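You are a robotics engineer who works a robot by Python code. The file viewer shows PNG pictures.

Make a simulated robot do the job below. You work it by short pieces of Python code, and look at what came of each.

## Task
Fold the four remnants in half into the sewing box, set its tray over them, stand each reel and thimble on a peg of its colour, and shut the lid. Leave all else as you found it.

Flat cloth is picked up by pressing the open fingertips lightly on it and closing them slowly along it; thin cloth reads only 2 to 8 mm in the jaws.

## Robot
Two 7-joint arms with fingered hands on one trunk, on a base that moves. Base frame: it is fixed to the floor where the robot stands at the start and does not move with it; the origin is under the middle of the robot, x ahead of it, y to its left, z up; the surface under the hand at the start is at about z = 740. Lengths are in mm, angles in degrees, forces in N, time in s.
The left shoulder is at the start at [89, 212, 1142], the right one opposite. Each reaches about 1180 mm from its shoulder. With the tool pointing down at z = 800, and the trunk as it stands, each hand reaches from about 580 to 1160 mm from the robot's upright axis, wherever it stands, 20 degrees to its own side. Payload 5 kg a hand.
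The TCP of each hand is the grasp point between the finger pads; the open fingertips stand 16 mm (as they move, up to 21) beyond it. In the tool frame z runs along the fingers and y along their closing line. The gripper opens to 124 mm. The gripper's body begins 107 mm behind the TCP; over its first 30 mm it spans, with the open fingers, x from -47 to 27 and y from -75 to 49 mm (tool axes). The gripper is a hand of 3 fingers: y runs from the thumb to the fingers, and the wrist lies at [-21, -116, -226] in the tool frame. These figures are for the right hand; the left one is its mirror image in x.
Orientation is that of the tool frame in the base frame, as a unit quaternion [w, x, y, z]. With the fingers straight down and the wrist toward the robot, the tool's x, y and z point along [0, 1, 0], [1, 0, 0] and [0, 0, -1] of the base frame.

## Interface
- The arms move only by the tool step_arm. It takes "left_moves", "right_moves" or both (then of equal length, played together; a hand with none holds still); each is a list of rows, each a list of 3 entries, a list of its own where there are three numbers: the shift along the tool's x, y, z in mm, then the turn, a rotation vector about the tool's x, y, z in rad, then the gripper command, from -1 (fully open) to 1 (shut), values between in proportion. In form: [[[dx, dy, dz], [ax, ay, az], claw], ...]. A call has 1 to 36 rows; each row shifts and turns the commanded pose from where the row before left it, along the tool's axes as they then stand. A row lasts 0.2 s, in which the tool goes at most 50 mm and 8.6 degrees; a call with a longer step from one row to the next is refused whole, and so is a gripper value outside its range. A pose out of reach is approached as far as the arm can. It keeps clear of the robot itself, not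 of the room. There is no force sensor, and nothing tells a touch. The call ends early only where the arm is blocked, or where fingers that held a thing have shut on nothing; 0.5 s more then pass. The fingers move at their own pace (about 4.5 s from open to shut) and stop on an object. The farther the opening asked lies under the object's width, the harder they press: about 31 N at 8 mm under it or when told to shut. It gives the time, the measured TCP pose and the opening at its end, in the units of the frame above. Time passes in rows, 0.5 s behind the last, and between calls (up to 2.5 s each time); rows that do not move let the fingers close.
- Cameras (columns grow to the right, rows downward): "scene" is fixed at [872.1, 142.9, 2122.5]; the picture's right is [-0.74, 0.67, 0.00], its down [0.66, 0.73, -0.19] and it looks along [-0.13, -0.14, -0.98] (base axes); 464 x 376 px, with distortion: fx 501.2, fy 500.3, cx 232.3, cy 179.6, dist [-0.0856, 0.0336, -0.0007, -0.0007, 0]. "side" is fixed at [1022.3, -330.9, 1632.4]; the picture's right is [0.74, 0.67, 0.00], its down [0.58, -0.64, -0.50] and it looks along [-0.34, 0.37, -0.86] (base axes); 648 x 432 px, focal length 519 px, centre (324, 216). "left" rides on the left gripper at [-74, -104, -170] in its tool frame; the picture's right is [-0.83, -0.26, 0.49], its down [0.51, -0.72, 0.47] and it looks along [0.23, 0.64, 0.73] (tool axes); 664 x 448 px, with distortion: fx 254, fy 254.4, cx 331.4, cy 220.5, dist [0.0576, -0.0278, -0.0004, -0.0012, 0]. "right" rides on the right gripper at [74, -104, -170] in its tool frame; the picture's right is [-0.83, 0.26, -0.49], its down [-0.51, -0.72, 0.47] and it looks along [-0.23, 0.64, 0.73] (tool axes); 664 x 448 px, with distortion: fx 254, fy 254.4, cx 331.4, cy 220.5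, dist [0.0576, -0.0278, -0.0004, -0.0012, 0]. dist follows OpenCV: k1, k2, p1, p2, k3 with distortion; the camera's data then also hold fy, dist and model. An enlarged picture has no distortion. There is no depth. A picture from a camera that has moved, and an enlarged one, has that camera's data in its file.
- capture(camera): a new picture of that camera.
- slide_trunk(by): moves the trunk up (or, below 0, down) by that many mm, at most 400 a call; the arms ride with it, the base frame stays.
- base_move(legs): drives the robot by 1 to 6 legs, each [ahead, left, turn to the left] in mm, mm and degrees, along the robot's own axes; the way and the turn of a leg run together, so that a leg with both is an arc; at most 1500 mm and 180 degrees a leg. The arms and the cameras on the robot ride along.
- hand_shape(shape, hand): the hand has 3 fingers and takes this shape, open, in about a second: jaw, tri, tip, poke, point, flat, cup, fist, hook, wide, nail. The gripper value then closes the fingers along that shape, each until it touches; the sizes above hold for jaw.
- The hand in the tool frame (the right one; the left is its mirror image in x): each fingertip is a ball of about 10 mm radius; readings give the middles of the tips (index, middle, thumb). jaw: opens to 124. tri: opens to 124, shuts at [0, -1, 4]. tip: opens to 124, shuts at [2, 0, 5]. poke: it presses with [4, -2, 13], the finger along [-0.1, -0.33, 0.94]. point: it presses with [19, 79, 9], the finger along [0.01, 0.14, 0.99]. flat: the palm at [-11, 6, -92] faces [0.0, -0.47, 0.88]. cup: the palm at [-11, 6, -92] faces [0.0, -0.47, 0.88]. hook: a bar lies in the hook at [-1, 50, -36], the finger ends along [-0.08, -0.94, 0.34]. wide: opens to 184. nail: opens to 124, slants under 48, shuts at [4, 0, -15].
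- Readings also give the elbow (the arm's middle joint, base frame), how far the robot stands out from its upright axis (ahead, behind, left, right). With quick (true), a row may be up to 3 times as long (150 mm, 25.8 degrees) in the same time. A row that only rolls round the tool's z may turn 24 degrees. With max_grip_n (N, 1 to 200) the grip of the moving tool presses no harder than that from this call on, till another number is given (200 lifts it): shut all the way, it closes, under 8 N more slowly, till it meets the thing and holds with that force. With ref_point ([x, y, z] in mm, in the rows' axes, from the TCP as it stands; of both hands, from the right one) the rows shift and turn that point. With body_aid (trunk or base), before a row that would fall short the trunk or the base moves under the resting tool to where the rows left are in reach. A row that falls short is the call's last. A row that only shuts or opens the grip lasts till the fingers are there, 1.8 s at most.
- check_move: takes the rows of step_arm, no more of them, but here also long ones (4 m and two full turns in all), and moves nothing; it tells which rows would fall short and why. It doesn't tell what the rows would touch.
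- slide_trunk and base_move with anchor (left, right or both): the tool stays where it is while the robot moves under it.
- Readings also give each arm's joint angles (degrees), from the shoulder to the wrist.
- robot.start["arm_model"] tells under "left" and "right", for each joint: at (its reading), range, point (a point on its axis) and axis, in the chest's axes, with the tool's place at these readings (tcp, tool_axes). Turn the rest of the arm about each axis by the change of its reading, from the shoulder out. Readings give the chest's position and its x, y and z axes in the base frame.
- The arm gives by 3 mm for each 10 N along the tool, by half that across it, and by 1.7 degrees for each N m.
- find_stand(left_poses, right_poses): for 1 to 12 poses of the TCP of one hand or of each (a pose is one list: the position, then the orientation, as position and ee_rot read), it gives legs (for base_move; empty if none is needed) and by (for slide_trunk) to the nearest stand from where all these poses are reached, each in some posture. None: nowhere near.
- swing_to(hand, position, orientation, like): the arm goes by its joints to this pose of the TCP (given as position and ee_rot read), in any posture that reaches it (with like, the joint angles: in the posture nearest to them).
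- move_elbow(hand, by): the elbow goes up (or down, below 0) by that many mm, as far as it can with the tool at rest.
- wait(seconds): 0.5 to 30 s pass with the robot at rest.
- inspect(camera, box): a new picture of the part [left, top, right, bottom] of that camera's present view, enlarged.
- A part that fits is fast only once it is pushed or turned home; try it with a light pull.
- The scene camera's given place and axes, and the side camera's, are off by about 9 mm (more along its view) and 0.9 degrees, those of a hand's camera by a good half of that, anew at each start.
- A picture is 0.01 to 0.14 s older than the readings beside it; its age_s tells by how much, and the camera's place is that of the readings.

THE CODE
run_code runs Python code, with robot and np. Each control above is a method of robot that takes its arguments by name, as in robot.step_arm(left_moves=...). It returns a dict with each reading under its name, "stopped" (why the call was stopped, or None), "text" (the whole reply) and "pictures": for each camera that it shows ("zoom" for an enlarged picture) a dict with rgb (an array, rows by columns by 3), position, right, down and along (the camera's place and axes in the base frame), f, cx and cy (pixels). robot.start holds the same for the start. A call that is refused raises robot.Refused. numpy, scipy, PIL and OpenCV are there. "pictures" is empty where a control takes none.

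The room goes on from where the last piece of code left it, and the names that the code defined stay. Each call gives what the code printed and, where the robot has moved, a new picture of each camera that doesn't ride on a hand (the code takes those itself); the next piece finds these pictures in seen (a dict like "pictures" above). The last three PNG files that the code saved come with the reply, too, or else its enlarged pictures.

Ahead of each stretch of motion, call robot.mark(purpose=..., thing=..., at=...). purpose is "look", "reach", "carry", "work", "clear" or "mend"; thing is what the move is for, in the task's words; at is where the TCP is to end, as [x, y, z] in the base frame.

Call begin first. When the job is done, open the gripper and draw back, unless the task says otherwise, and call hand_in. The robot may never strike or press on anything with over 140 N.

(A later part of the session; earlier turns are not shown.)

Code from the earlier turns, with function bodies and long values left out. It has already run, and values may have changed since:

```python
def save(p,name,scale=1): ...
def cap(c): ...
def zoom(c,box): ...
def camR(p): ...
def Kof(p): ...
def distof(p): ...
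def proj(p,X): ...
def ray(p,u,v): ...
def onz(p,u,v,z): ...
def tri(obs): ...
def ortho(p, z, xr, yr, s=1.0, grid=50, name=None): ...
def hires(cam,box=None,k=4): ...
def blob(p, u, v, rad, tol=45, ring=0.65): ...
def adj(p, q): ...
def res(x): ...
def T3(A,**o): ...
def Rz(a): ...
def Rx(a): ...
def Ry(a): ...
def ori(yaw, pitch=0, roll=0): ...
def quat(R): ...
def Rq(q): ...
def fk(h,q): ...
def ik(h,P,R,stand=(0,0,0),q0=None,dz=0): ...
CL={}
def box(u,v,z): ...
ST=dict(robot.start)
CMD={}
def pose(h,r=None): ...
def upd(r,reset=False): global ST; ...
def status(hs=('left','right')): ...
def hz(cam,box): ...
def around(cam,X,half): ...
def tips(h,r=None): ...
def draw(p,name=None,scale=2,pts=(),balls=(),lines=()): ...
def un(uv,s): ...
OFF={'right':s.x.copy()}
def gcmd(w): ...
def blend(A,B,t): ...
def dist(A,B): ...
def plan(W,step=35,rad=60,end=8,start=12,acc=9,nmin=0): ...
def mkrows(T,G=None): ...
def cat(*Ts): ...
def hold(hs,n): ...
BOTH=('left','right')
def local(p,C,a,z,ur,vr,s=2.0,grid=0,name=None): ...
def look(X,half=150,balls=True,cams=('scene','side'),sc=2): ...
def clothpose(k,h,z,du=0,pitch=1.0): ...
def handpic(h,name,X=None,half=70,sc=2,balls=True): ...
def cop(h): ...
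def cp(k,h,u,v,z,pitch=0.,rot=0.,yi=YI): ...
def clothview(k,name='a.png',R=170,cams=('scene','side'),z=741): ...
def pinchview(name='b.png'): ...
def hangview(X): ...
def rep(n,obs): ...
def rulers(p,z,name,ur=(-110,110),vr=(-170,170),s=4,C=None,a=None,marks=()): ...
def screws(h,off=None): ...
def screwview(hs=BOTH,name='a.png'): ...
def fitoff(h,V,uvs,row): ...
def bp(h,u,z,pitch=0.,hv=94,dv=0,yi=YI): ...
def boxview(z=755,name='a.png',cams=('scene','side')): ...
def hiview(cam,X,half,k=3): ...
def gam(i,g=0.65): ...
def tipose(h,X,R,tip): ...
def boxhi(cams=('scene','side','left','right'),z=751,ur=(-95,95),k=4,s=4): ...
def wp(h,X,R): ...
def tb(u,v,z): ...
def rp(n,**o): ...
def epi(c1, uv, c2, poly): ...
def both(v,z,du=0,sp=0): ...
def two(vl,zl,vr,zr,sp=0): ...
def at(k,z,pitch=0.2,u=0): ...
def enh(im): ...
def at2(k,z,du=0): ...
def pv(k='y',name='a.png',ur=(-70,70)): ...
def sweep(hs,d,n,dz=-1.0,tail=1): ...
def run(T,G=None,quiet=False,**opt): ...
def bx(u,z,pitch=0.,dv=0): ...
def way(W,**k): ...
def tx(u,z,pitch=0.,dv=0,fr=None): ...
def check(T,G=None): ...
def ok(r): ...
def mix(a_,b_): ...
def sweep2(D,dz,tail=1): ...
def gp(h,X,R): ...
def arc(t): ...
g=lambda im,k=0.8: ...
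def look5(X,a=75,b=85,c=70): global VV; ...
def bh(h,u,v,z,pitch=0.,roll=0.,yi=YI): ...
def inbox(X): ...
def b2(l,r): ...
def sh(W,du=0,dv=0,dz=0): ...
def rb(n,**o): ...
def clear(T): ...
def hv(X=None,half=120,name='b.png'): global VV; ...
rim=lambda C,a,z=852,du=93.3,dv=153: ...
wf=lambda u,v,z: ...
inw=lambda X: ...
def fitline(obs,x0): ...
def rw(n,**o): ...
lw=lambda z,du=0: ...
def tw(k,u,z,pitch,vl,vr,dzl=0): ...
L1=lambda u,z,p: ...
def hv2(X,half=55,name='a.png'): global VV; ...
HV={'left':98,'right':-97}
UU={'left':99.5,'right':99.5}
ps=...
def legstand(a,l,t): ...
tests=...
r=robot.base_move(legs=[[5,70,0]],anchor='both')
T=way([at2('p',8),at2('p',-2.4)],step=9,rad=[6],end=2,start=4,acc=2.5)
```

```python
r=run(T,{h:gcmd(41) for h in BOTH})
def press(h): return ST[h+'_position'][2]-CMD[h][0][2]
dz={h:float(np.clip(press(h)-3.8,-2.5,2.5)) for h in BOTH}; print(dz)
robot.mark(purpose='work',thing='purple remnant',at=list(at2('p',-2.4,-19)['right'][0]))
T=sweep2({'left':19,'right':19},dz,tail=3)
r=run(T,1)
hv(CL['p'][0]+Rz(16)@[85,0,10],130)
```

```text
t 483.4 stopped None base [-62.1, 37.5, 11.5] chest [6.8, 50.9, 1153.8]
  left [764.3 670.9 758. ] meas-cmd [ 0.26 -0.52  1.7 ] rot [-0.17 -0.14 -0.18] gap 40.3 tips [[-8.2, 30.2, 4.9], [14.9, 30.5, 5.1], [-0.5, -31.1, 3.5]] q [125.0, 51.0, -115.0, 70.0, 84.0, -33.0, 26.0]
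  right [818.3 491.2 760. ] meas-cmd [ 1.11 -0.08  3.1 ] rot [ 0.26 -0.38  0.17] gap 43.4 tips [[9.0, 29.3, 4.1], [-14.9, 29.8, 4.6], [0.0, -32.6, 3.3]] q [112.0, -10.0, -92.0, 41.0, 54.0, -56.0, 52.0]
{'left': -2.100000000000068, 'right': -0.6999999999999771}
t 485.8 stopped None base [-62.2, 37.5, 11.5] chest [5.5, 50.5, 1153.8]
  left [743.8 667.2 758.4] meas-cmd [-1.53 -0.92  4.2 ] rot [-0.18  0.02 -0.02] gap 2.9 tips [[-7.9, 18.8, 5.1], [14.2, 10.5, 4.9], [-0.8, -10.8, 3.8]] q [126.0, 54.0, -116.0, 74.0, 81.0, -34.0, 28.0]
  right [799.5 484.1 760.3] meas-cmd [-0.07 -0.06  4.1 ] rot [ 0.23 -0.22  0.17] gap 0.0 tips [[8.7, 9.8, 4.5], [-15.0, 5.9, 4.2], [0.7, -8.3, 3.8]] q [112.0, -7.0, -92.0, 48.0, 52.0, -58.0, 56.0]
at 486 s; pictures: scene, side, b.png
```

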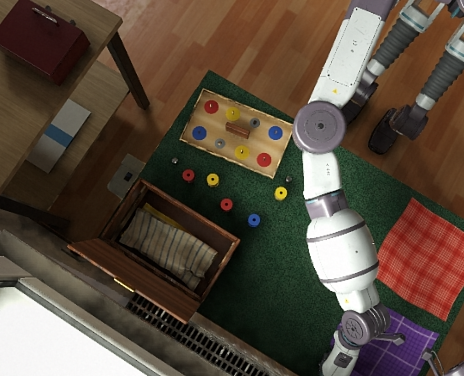

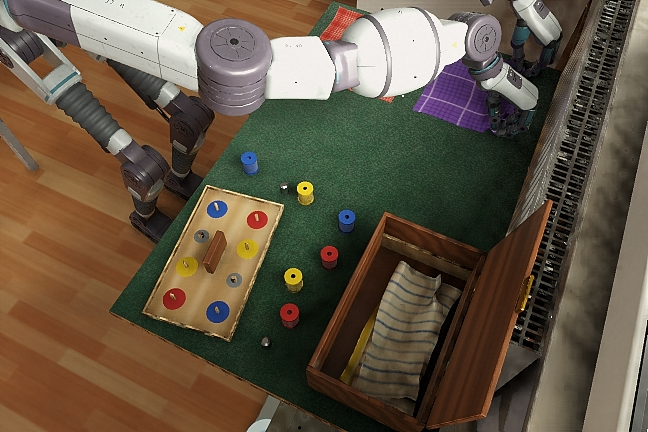

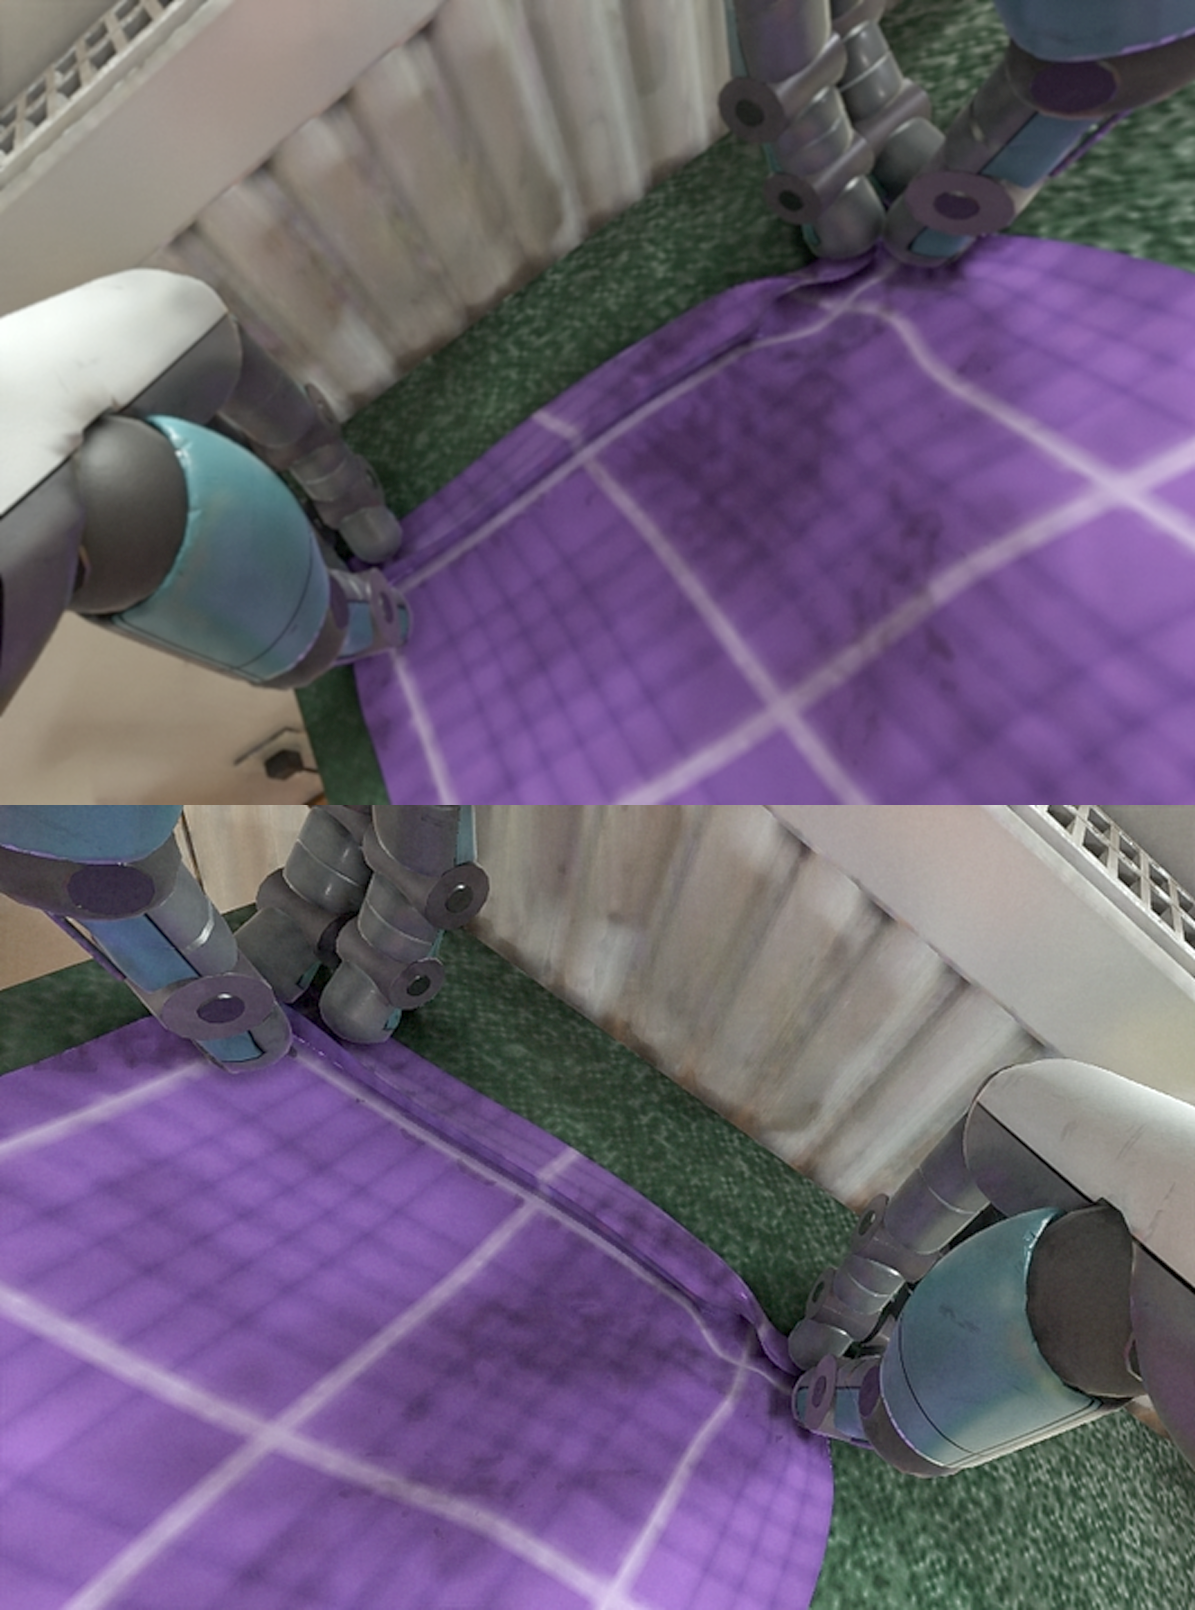

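```python
P,R=CMD['left']; y=R[:,1].copy(); y[2]=0
r=run({'left':[(P-y*1.5+[0,0,1.0],R),(P-y*3+[0,0,2.0],R),(P-y*3+[0,0,2.0],R),(P-y*3+[0,0,2.0],R)]},1)
hv2(CMD['left'][0]+OFF['left']+[0,0,-8],55)
```

```text
t 487.5 stopped None base [-62.1, 37.5, 11.5] chest [6.7, 50.8, 1154.8]
  left [742.8 667.4 757.3] meas-cmd [ 0.42 -0.2   1.1 ] rot [-0.09 -0.05 -0.02] gap 0.5 tips [[-8.9, 14.3, 3.7], [14.8, 7.3, 3.3], [-1.3, -0.3, 2.3]] q [126.0, 54.0, -117.0, 74.0, 81.0, -33.0, 29.0]
at 488 s; pictures: scene, side, a.png, c.png
```

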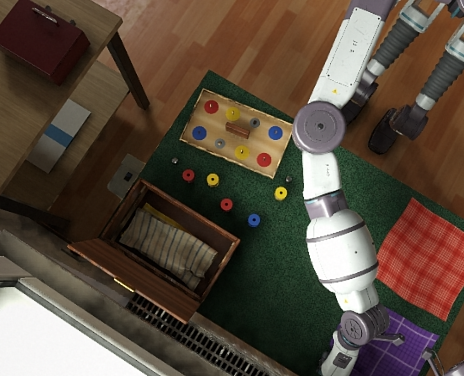

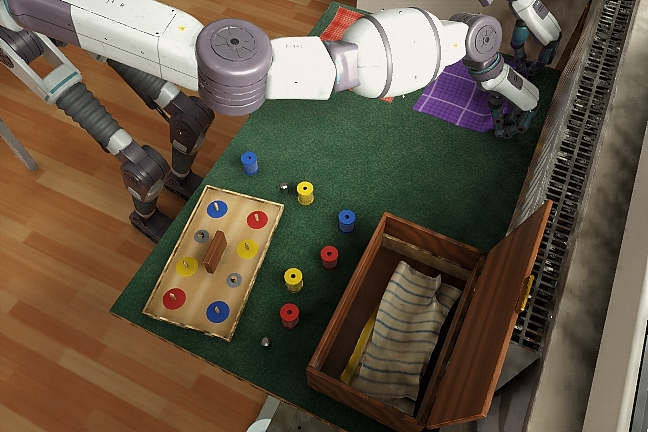

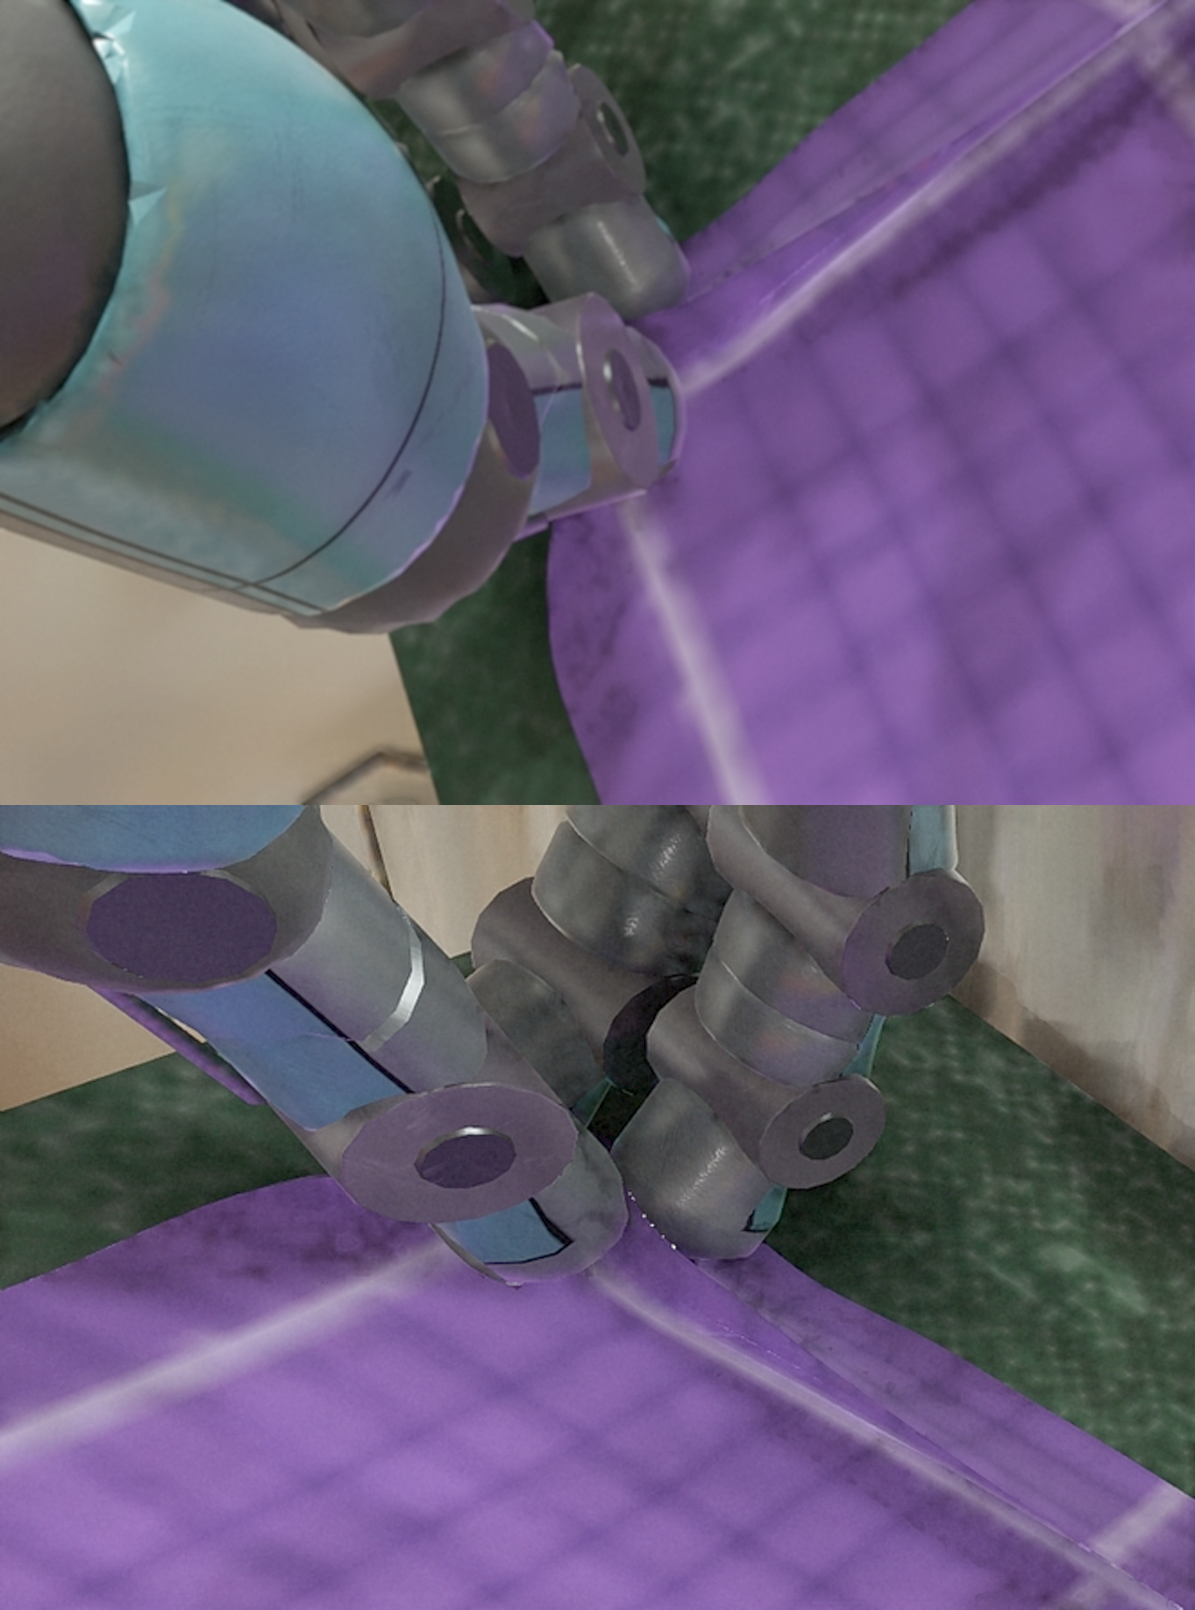

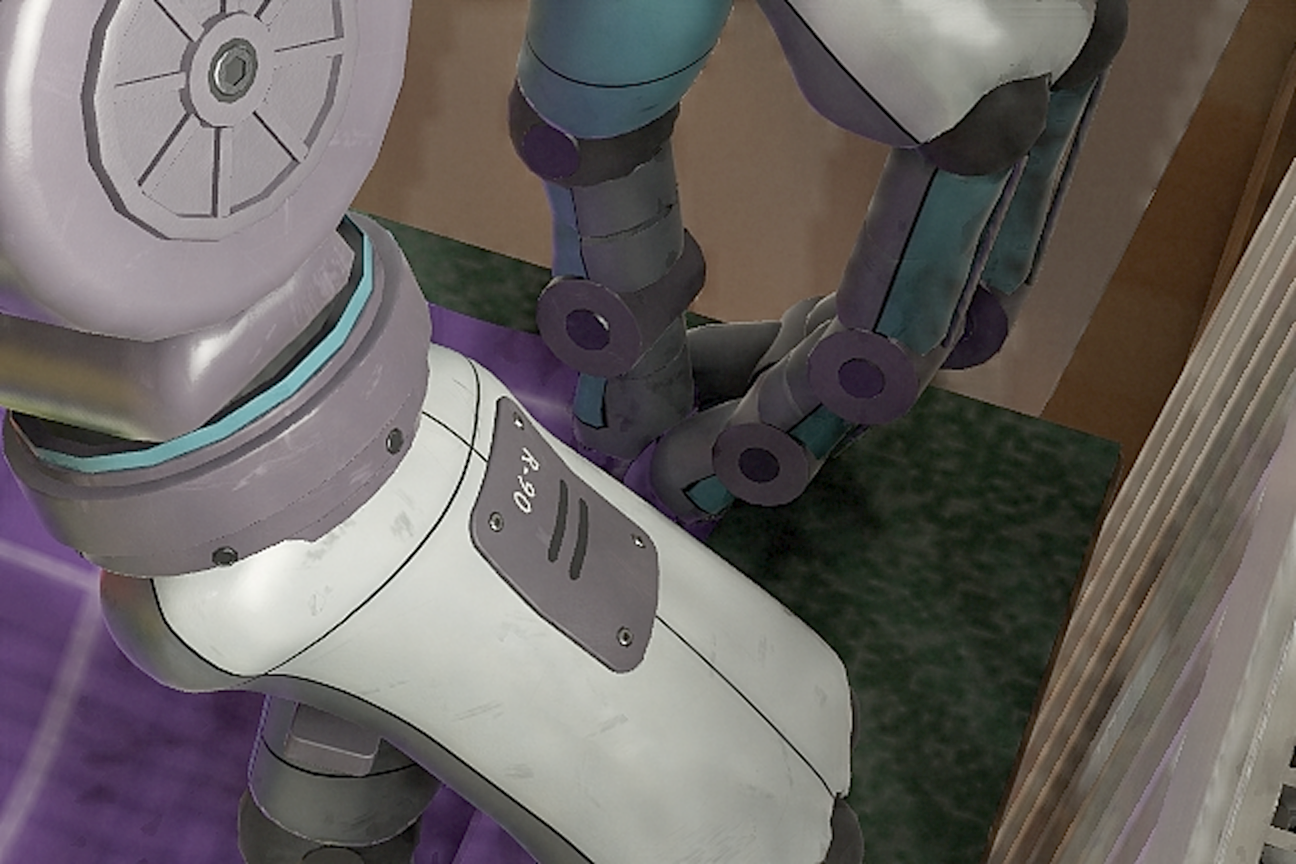

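```python
robot.mark(purpose='carry',thing='purple remnant',at=list(at2('p',45,-30)['right'][0]))
a1=at2('p',10,-20); a1['left']=at2('p',10,-22)['left']; a2=at2('p',45,-30); a2['left']=at2('p',45,-33)['left']
T=way([a1,a2],step=9,rad=[8],end=6,start=3,acc=1.5)
r=run(T,1)
hv(CL['p'][0]+Rz(16)@[70,0,45],130)
```

```text
t 490.0 stopped None base [-62.1, 37.5, 11.5] chest [7.0, 51.3, 1154.9]
  left [732.5 662.6 804. ] meas-cmd [0.18 0.27 0.3 ] rot [-0.09 -0.05 -0.02] gap 0.5 tips [[-8.9, 14.3, 3.7], [14.8, 7.3, 3.3], [-1.5, -2.0, 2.2]] q [131.0, 56.0, -116.0, 79.0, 80.0, -37.0, 30.0]
  right [788.7 483.  804.9] meas-cmd [ 0.35 -0.01  0.6 ] rot [0.01 0.07 0.17] gap 0.0 tips [[8.6, 6.8, 5.1], [-14.6, 4.3, 3.8], [-0.8, -6.7, 1.8]] q [115.0, -5.0, -92.0, 53.0, 54.0, -62.0, 58.0]
at 490 s; pictures: scene, side, b.png
```

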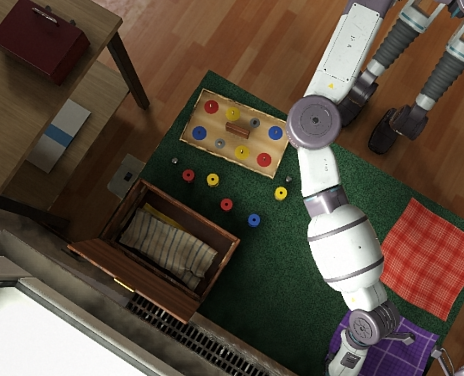

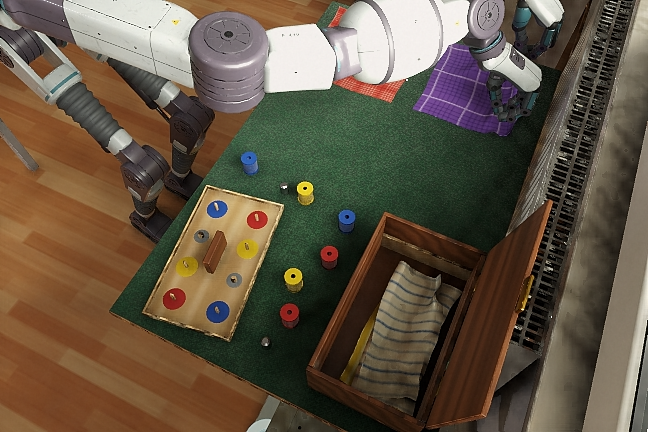

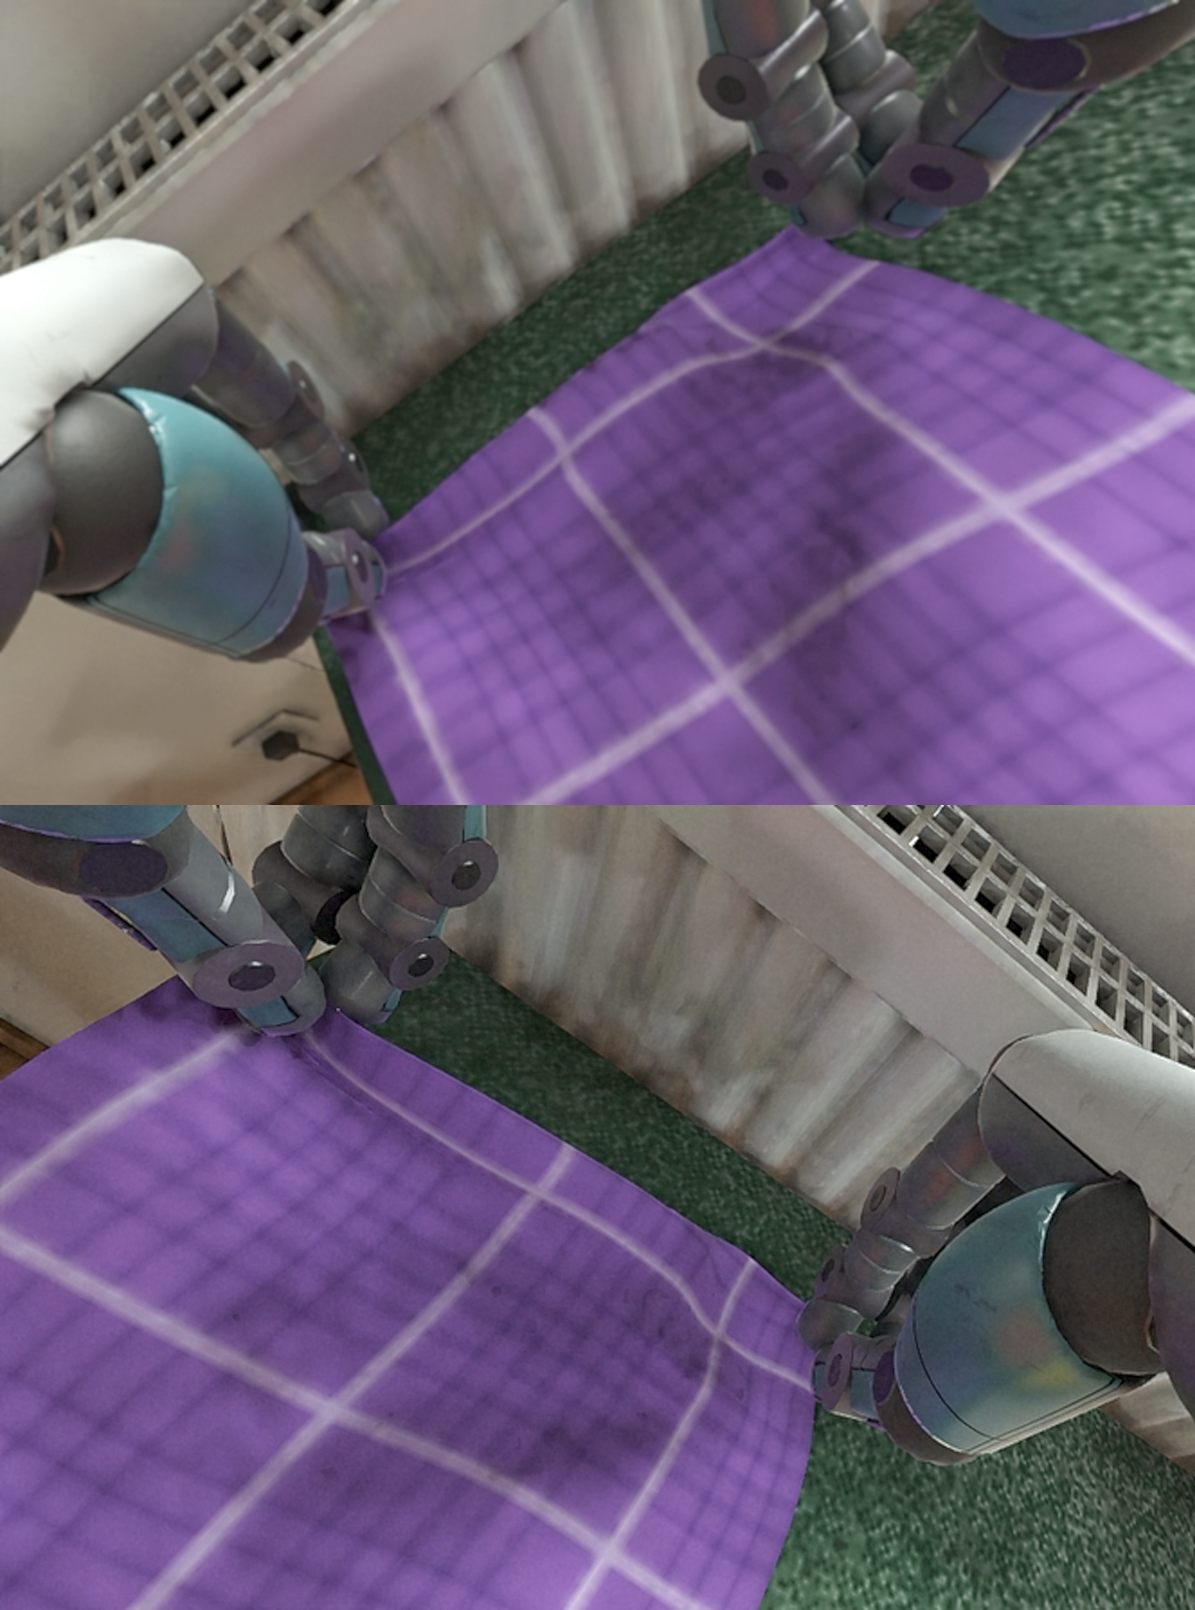

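```python
cpp=CL['p'][0]; pf=lambda u,v,z:np.r_[cpp[:2],0]+Rz(16)@[u,v,z]; inp=lambda X:Rz(16).T@(np.array(X)-np.r_[cpp[:2],0])
hv2(pf(90,-100,750),55)
_=pv('p','b.png',ur=(30,140))
```

```text
left [[80.0, 87.9, 57.1], [75.6, 112.2, 57.5], [64.6, 96.9, 58.6]]
right [[75.7, -87.8, 57.4], [75.7, -111.2, 58.6], [63.3, -98.6, 60.7]]
at 491 s; pictures: a.png, c.png, b.png
```

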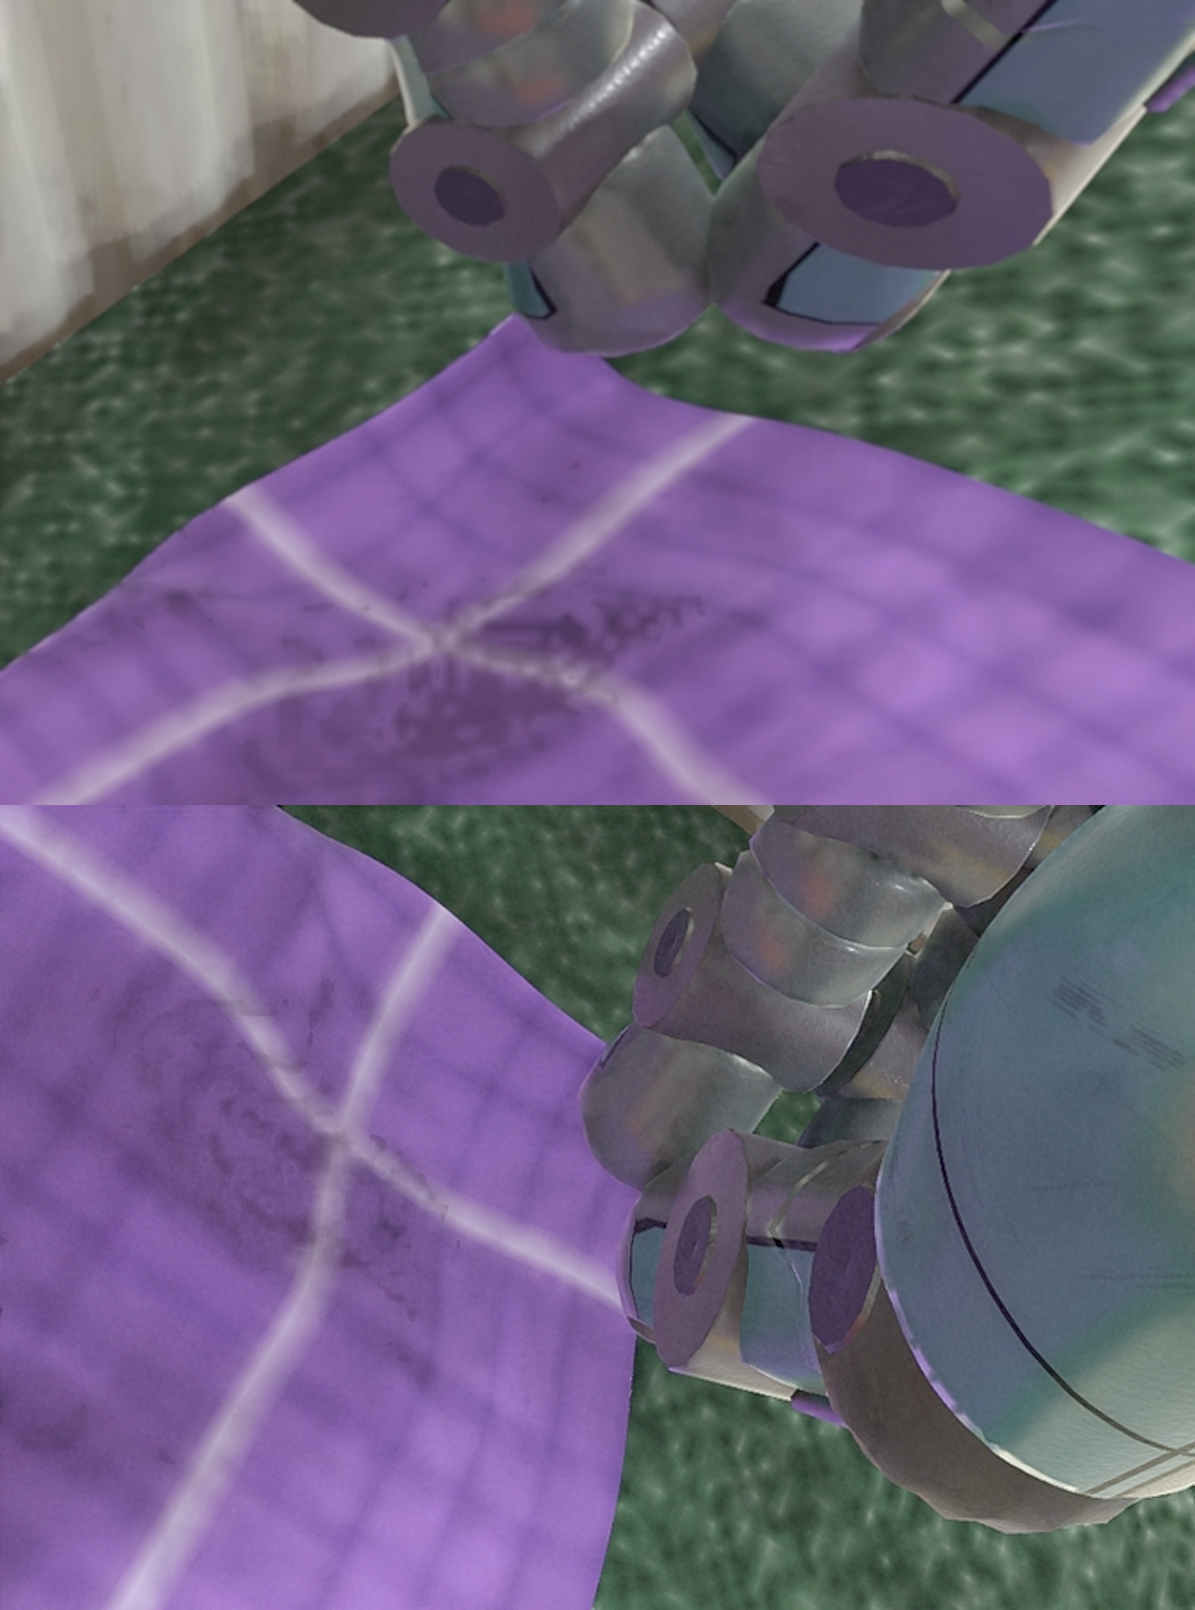

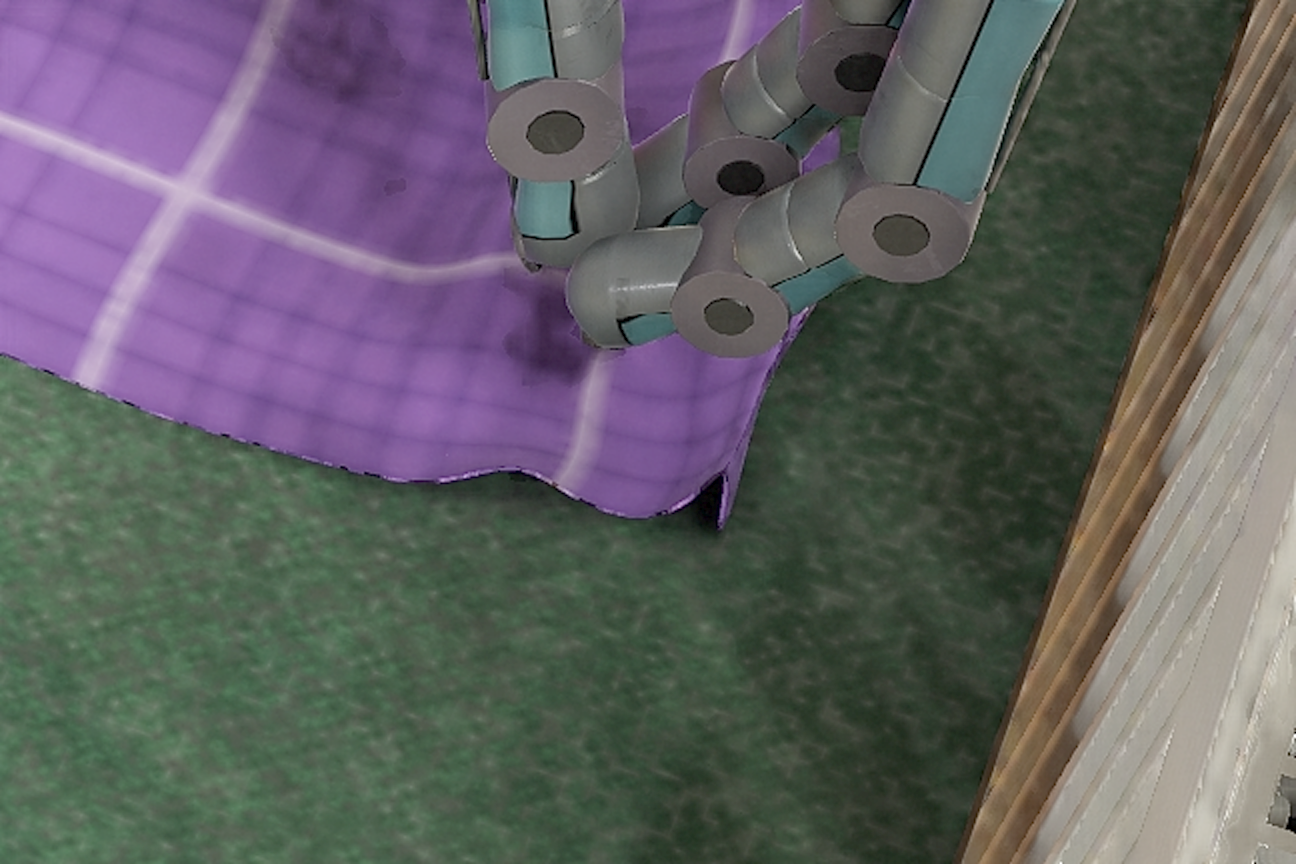

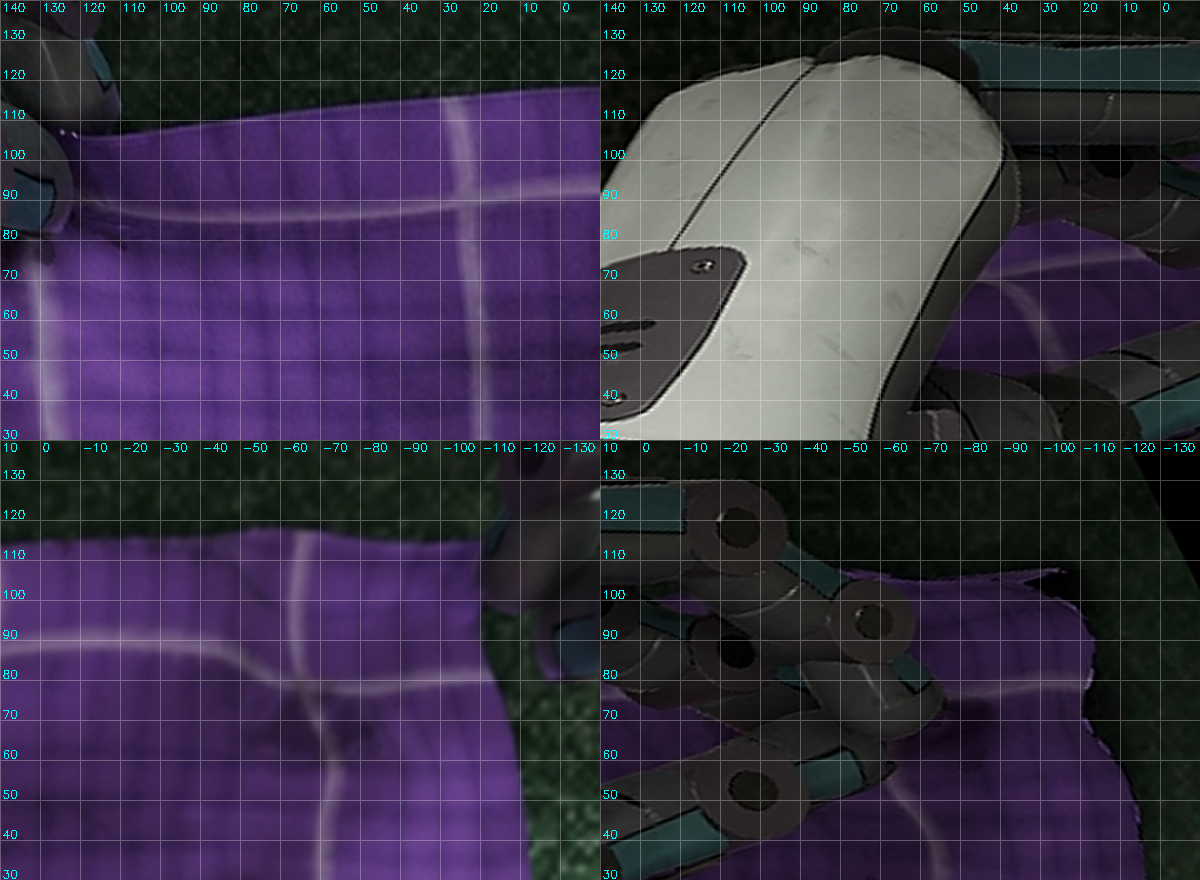

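```python
HV['right']=-83; UU['right']=99
rw_=lambda z,du=0:{'right':at2('p',z,du)['right']}
robot.mark(purpose='mend',thing='purple remnant',at=list(rw_(-2.8)['right'][0]))
T=way([rw_(40,-4),rw_(10),rw_(-2.6)],step=9,rad=[14,5],end=2,start=4,acc=2.5)
r=run(T,{'right':gcmd(26)})
hv2(pf(95,-90,750),55)
```

```text
t 493.5 stopped None base [-62.1, 37.5, 11.5] chest [6.3, 50.7, 1155.1]
  right [814.  504.7 760.1] meas-cmd [1.15 0.1  3.4 ] rot [ 0.32 -0.28  0.17] gap 27.8 tips [[9.4, 22.4, 5.1], [-14.8, 21.3, 4.6], [-0.9, -23.8, 3.1]] q [112.0, -12.0, -91.0, 38.0, 54.0, -55.0, 51.0]
at 494 s; pictures: scene, side, a.png, c.png
```

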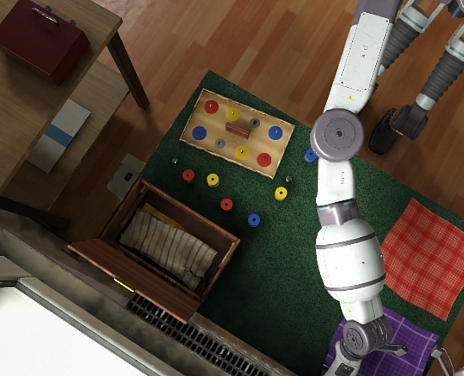

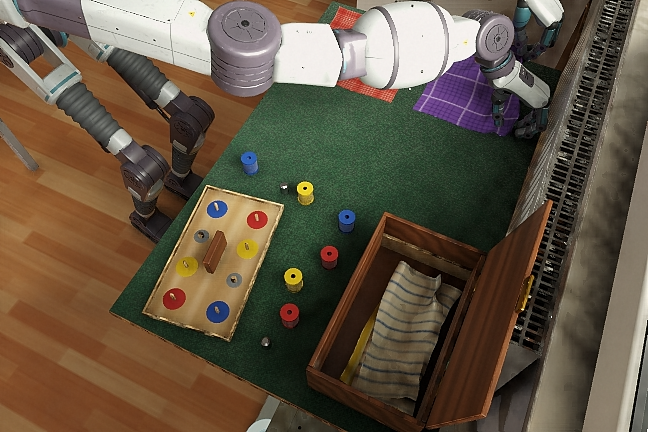

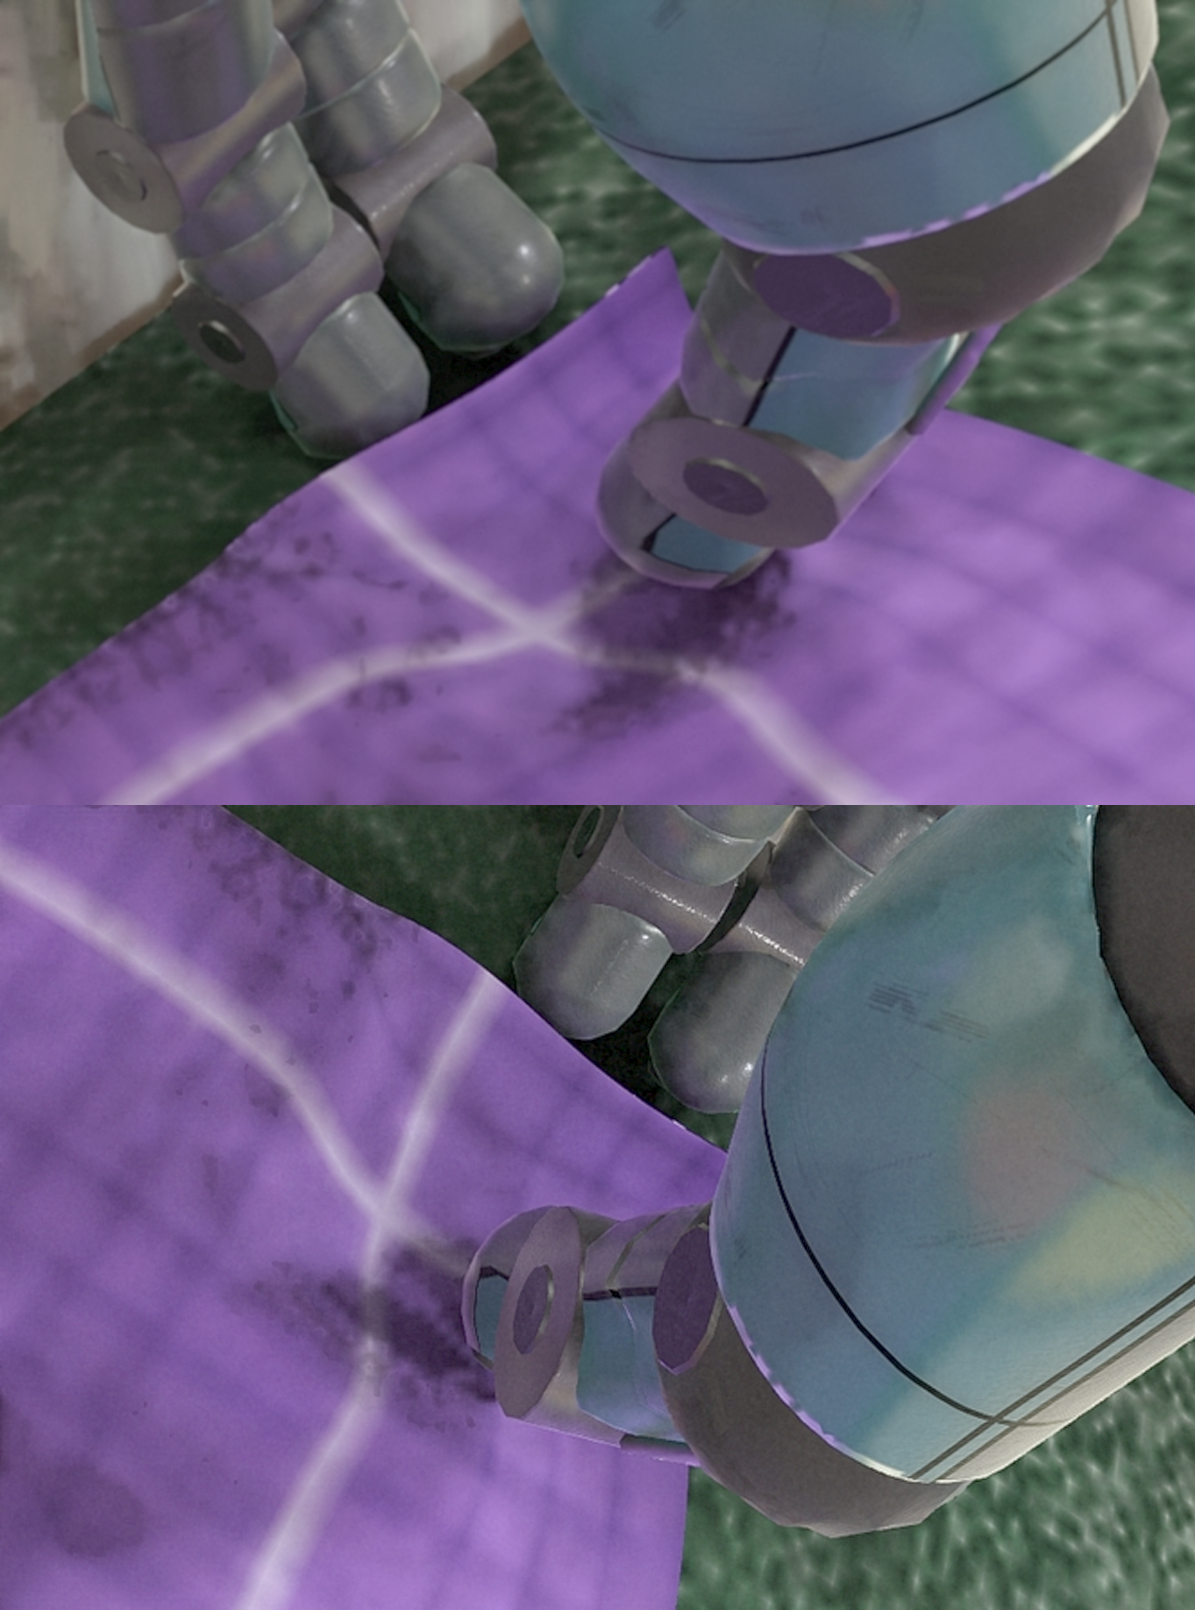

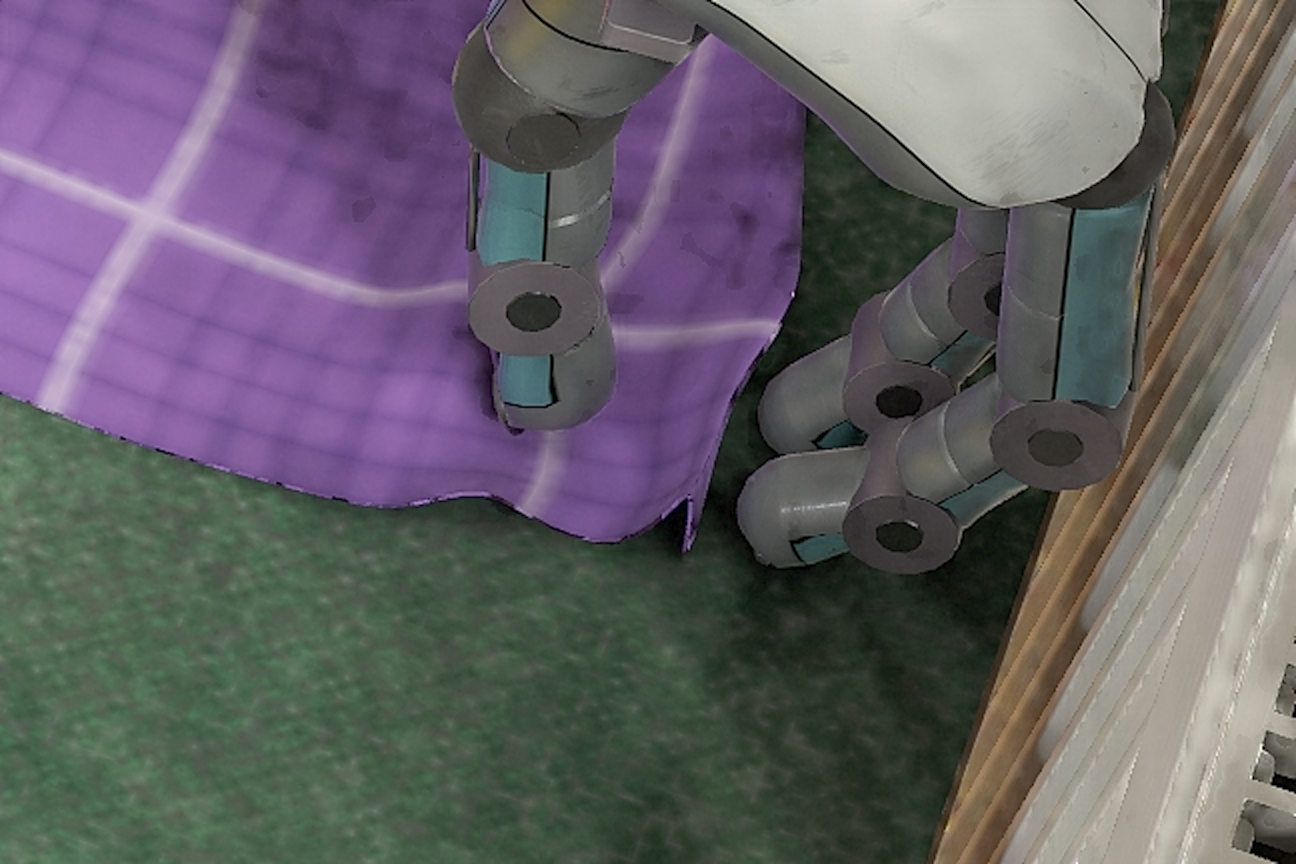

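```python
r=run(sweep2({'right':10},{'right':0.8},tail=4),1)
if ST['right_finger_gap']>4:
    P,R=CMD['right']; r=run({'right':[(P+[0,0,1.5],R)]*3},1)
hv2(pf(90,-90,750),55,'b.png')
T=way([rw_(10,-12),rw_(45,-27)],step=8,rad=[8],end=5,start=2,acc=1.2)
r=run(T,1)
hv2(pf(75,-85,790),70)
```

```text
t 498.3 stopped None base [-62.1, 37.5, 11.5] chest [6.7, 51.2, 1153.9]
  right [804.5 501.2 760.8] meas-cmd [0.92 0.35 3.3 ] rot [ 0.   -0.35  0.18] gap 0.0 tips [[10.0, 6.1, 5.9], [-19.1, 4.2, 5.2], [-1.2, -7.0, 4.2]] q [112.0, -11.0, -93.0, 42.0, 54.0, -56.0, 54.0]
t 502.9 stopped None base [-62.1, 37.5, 11.5] chest [7.3, 51.3, 1153.8]
  right [787.4 497.1 804.2] meas-cmd [ 0.5  -0.06 -0.1 ] rot [0.01 0.07 0.17] gap 0.0 tips [[10.0, 6.1, 5.9], [-16.8, 5.1, 5.0], [-0.6, -7.1, 4.4]] q [115.0, -7.0, -91.0, 50.0, 53.0, -62.0, 57.0]
at 503 s; pictures: scene, side, b.png, a.png, c.png
```

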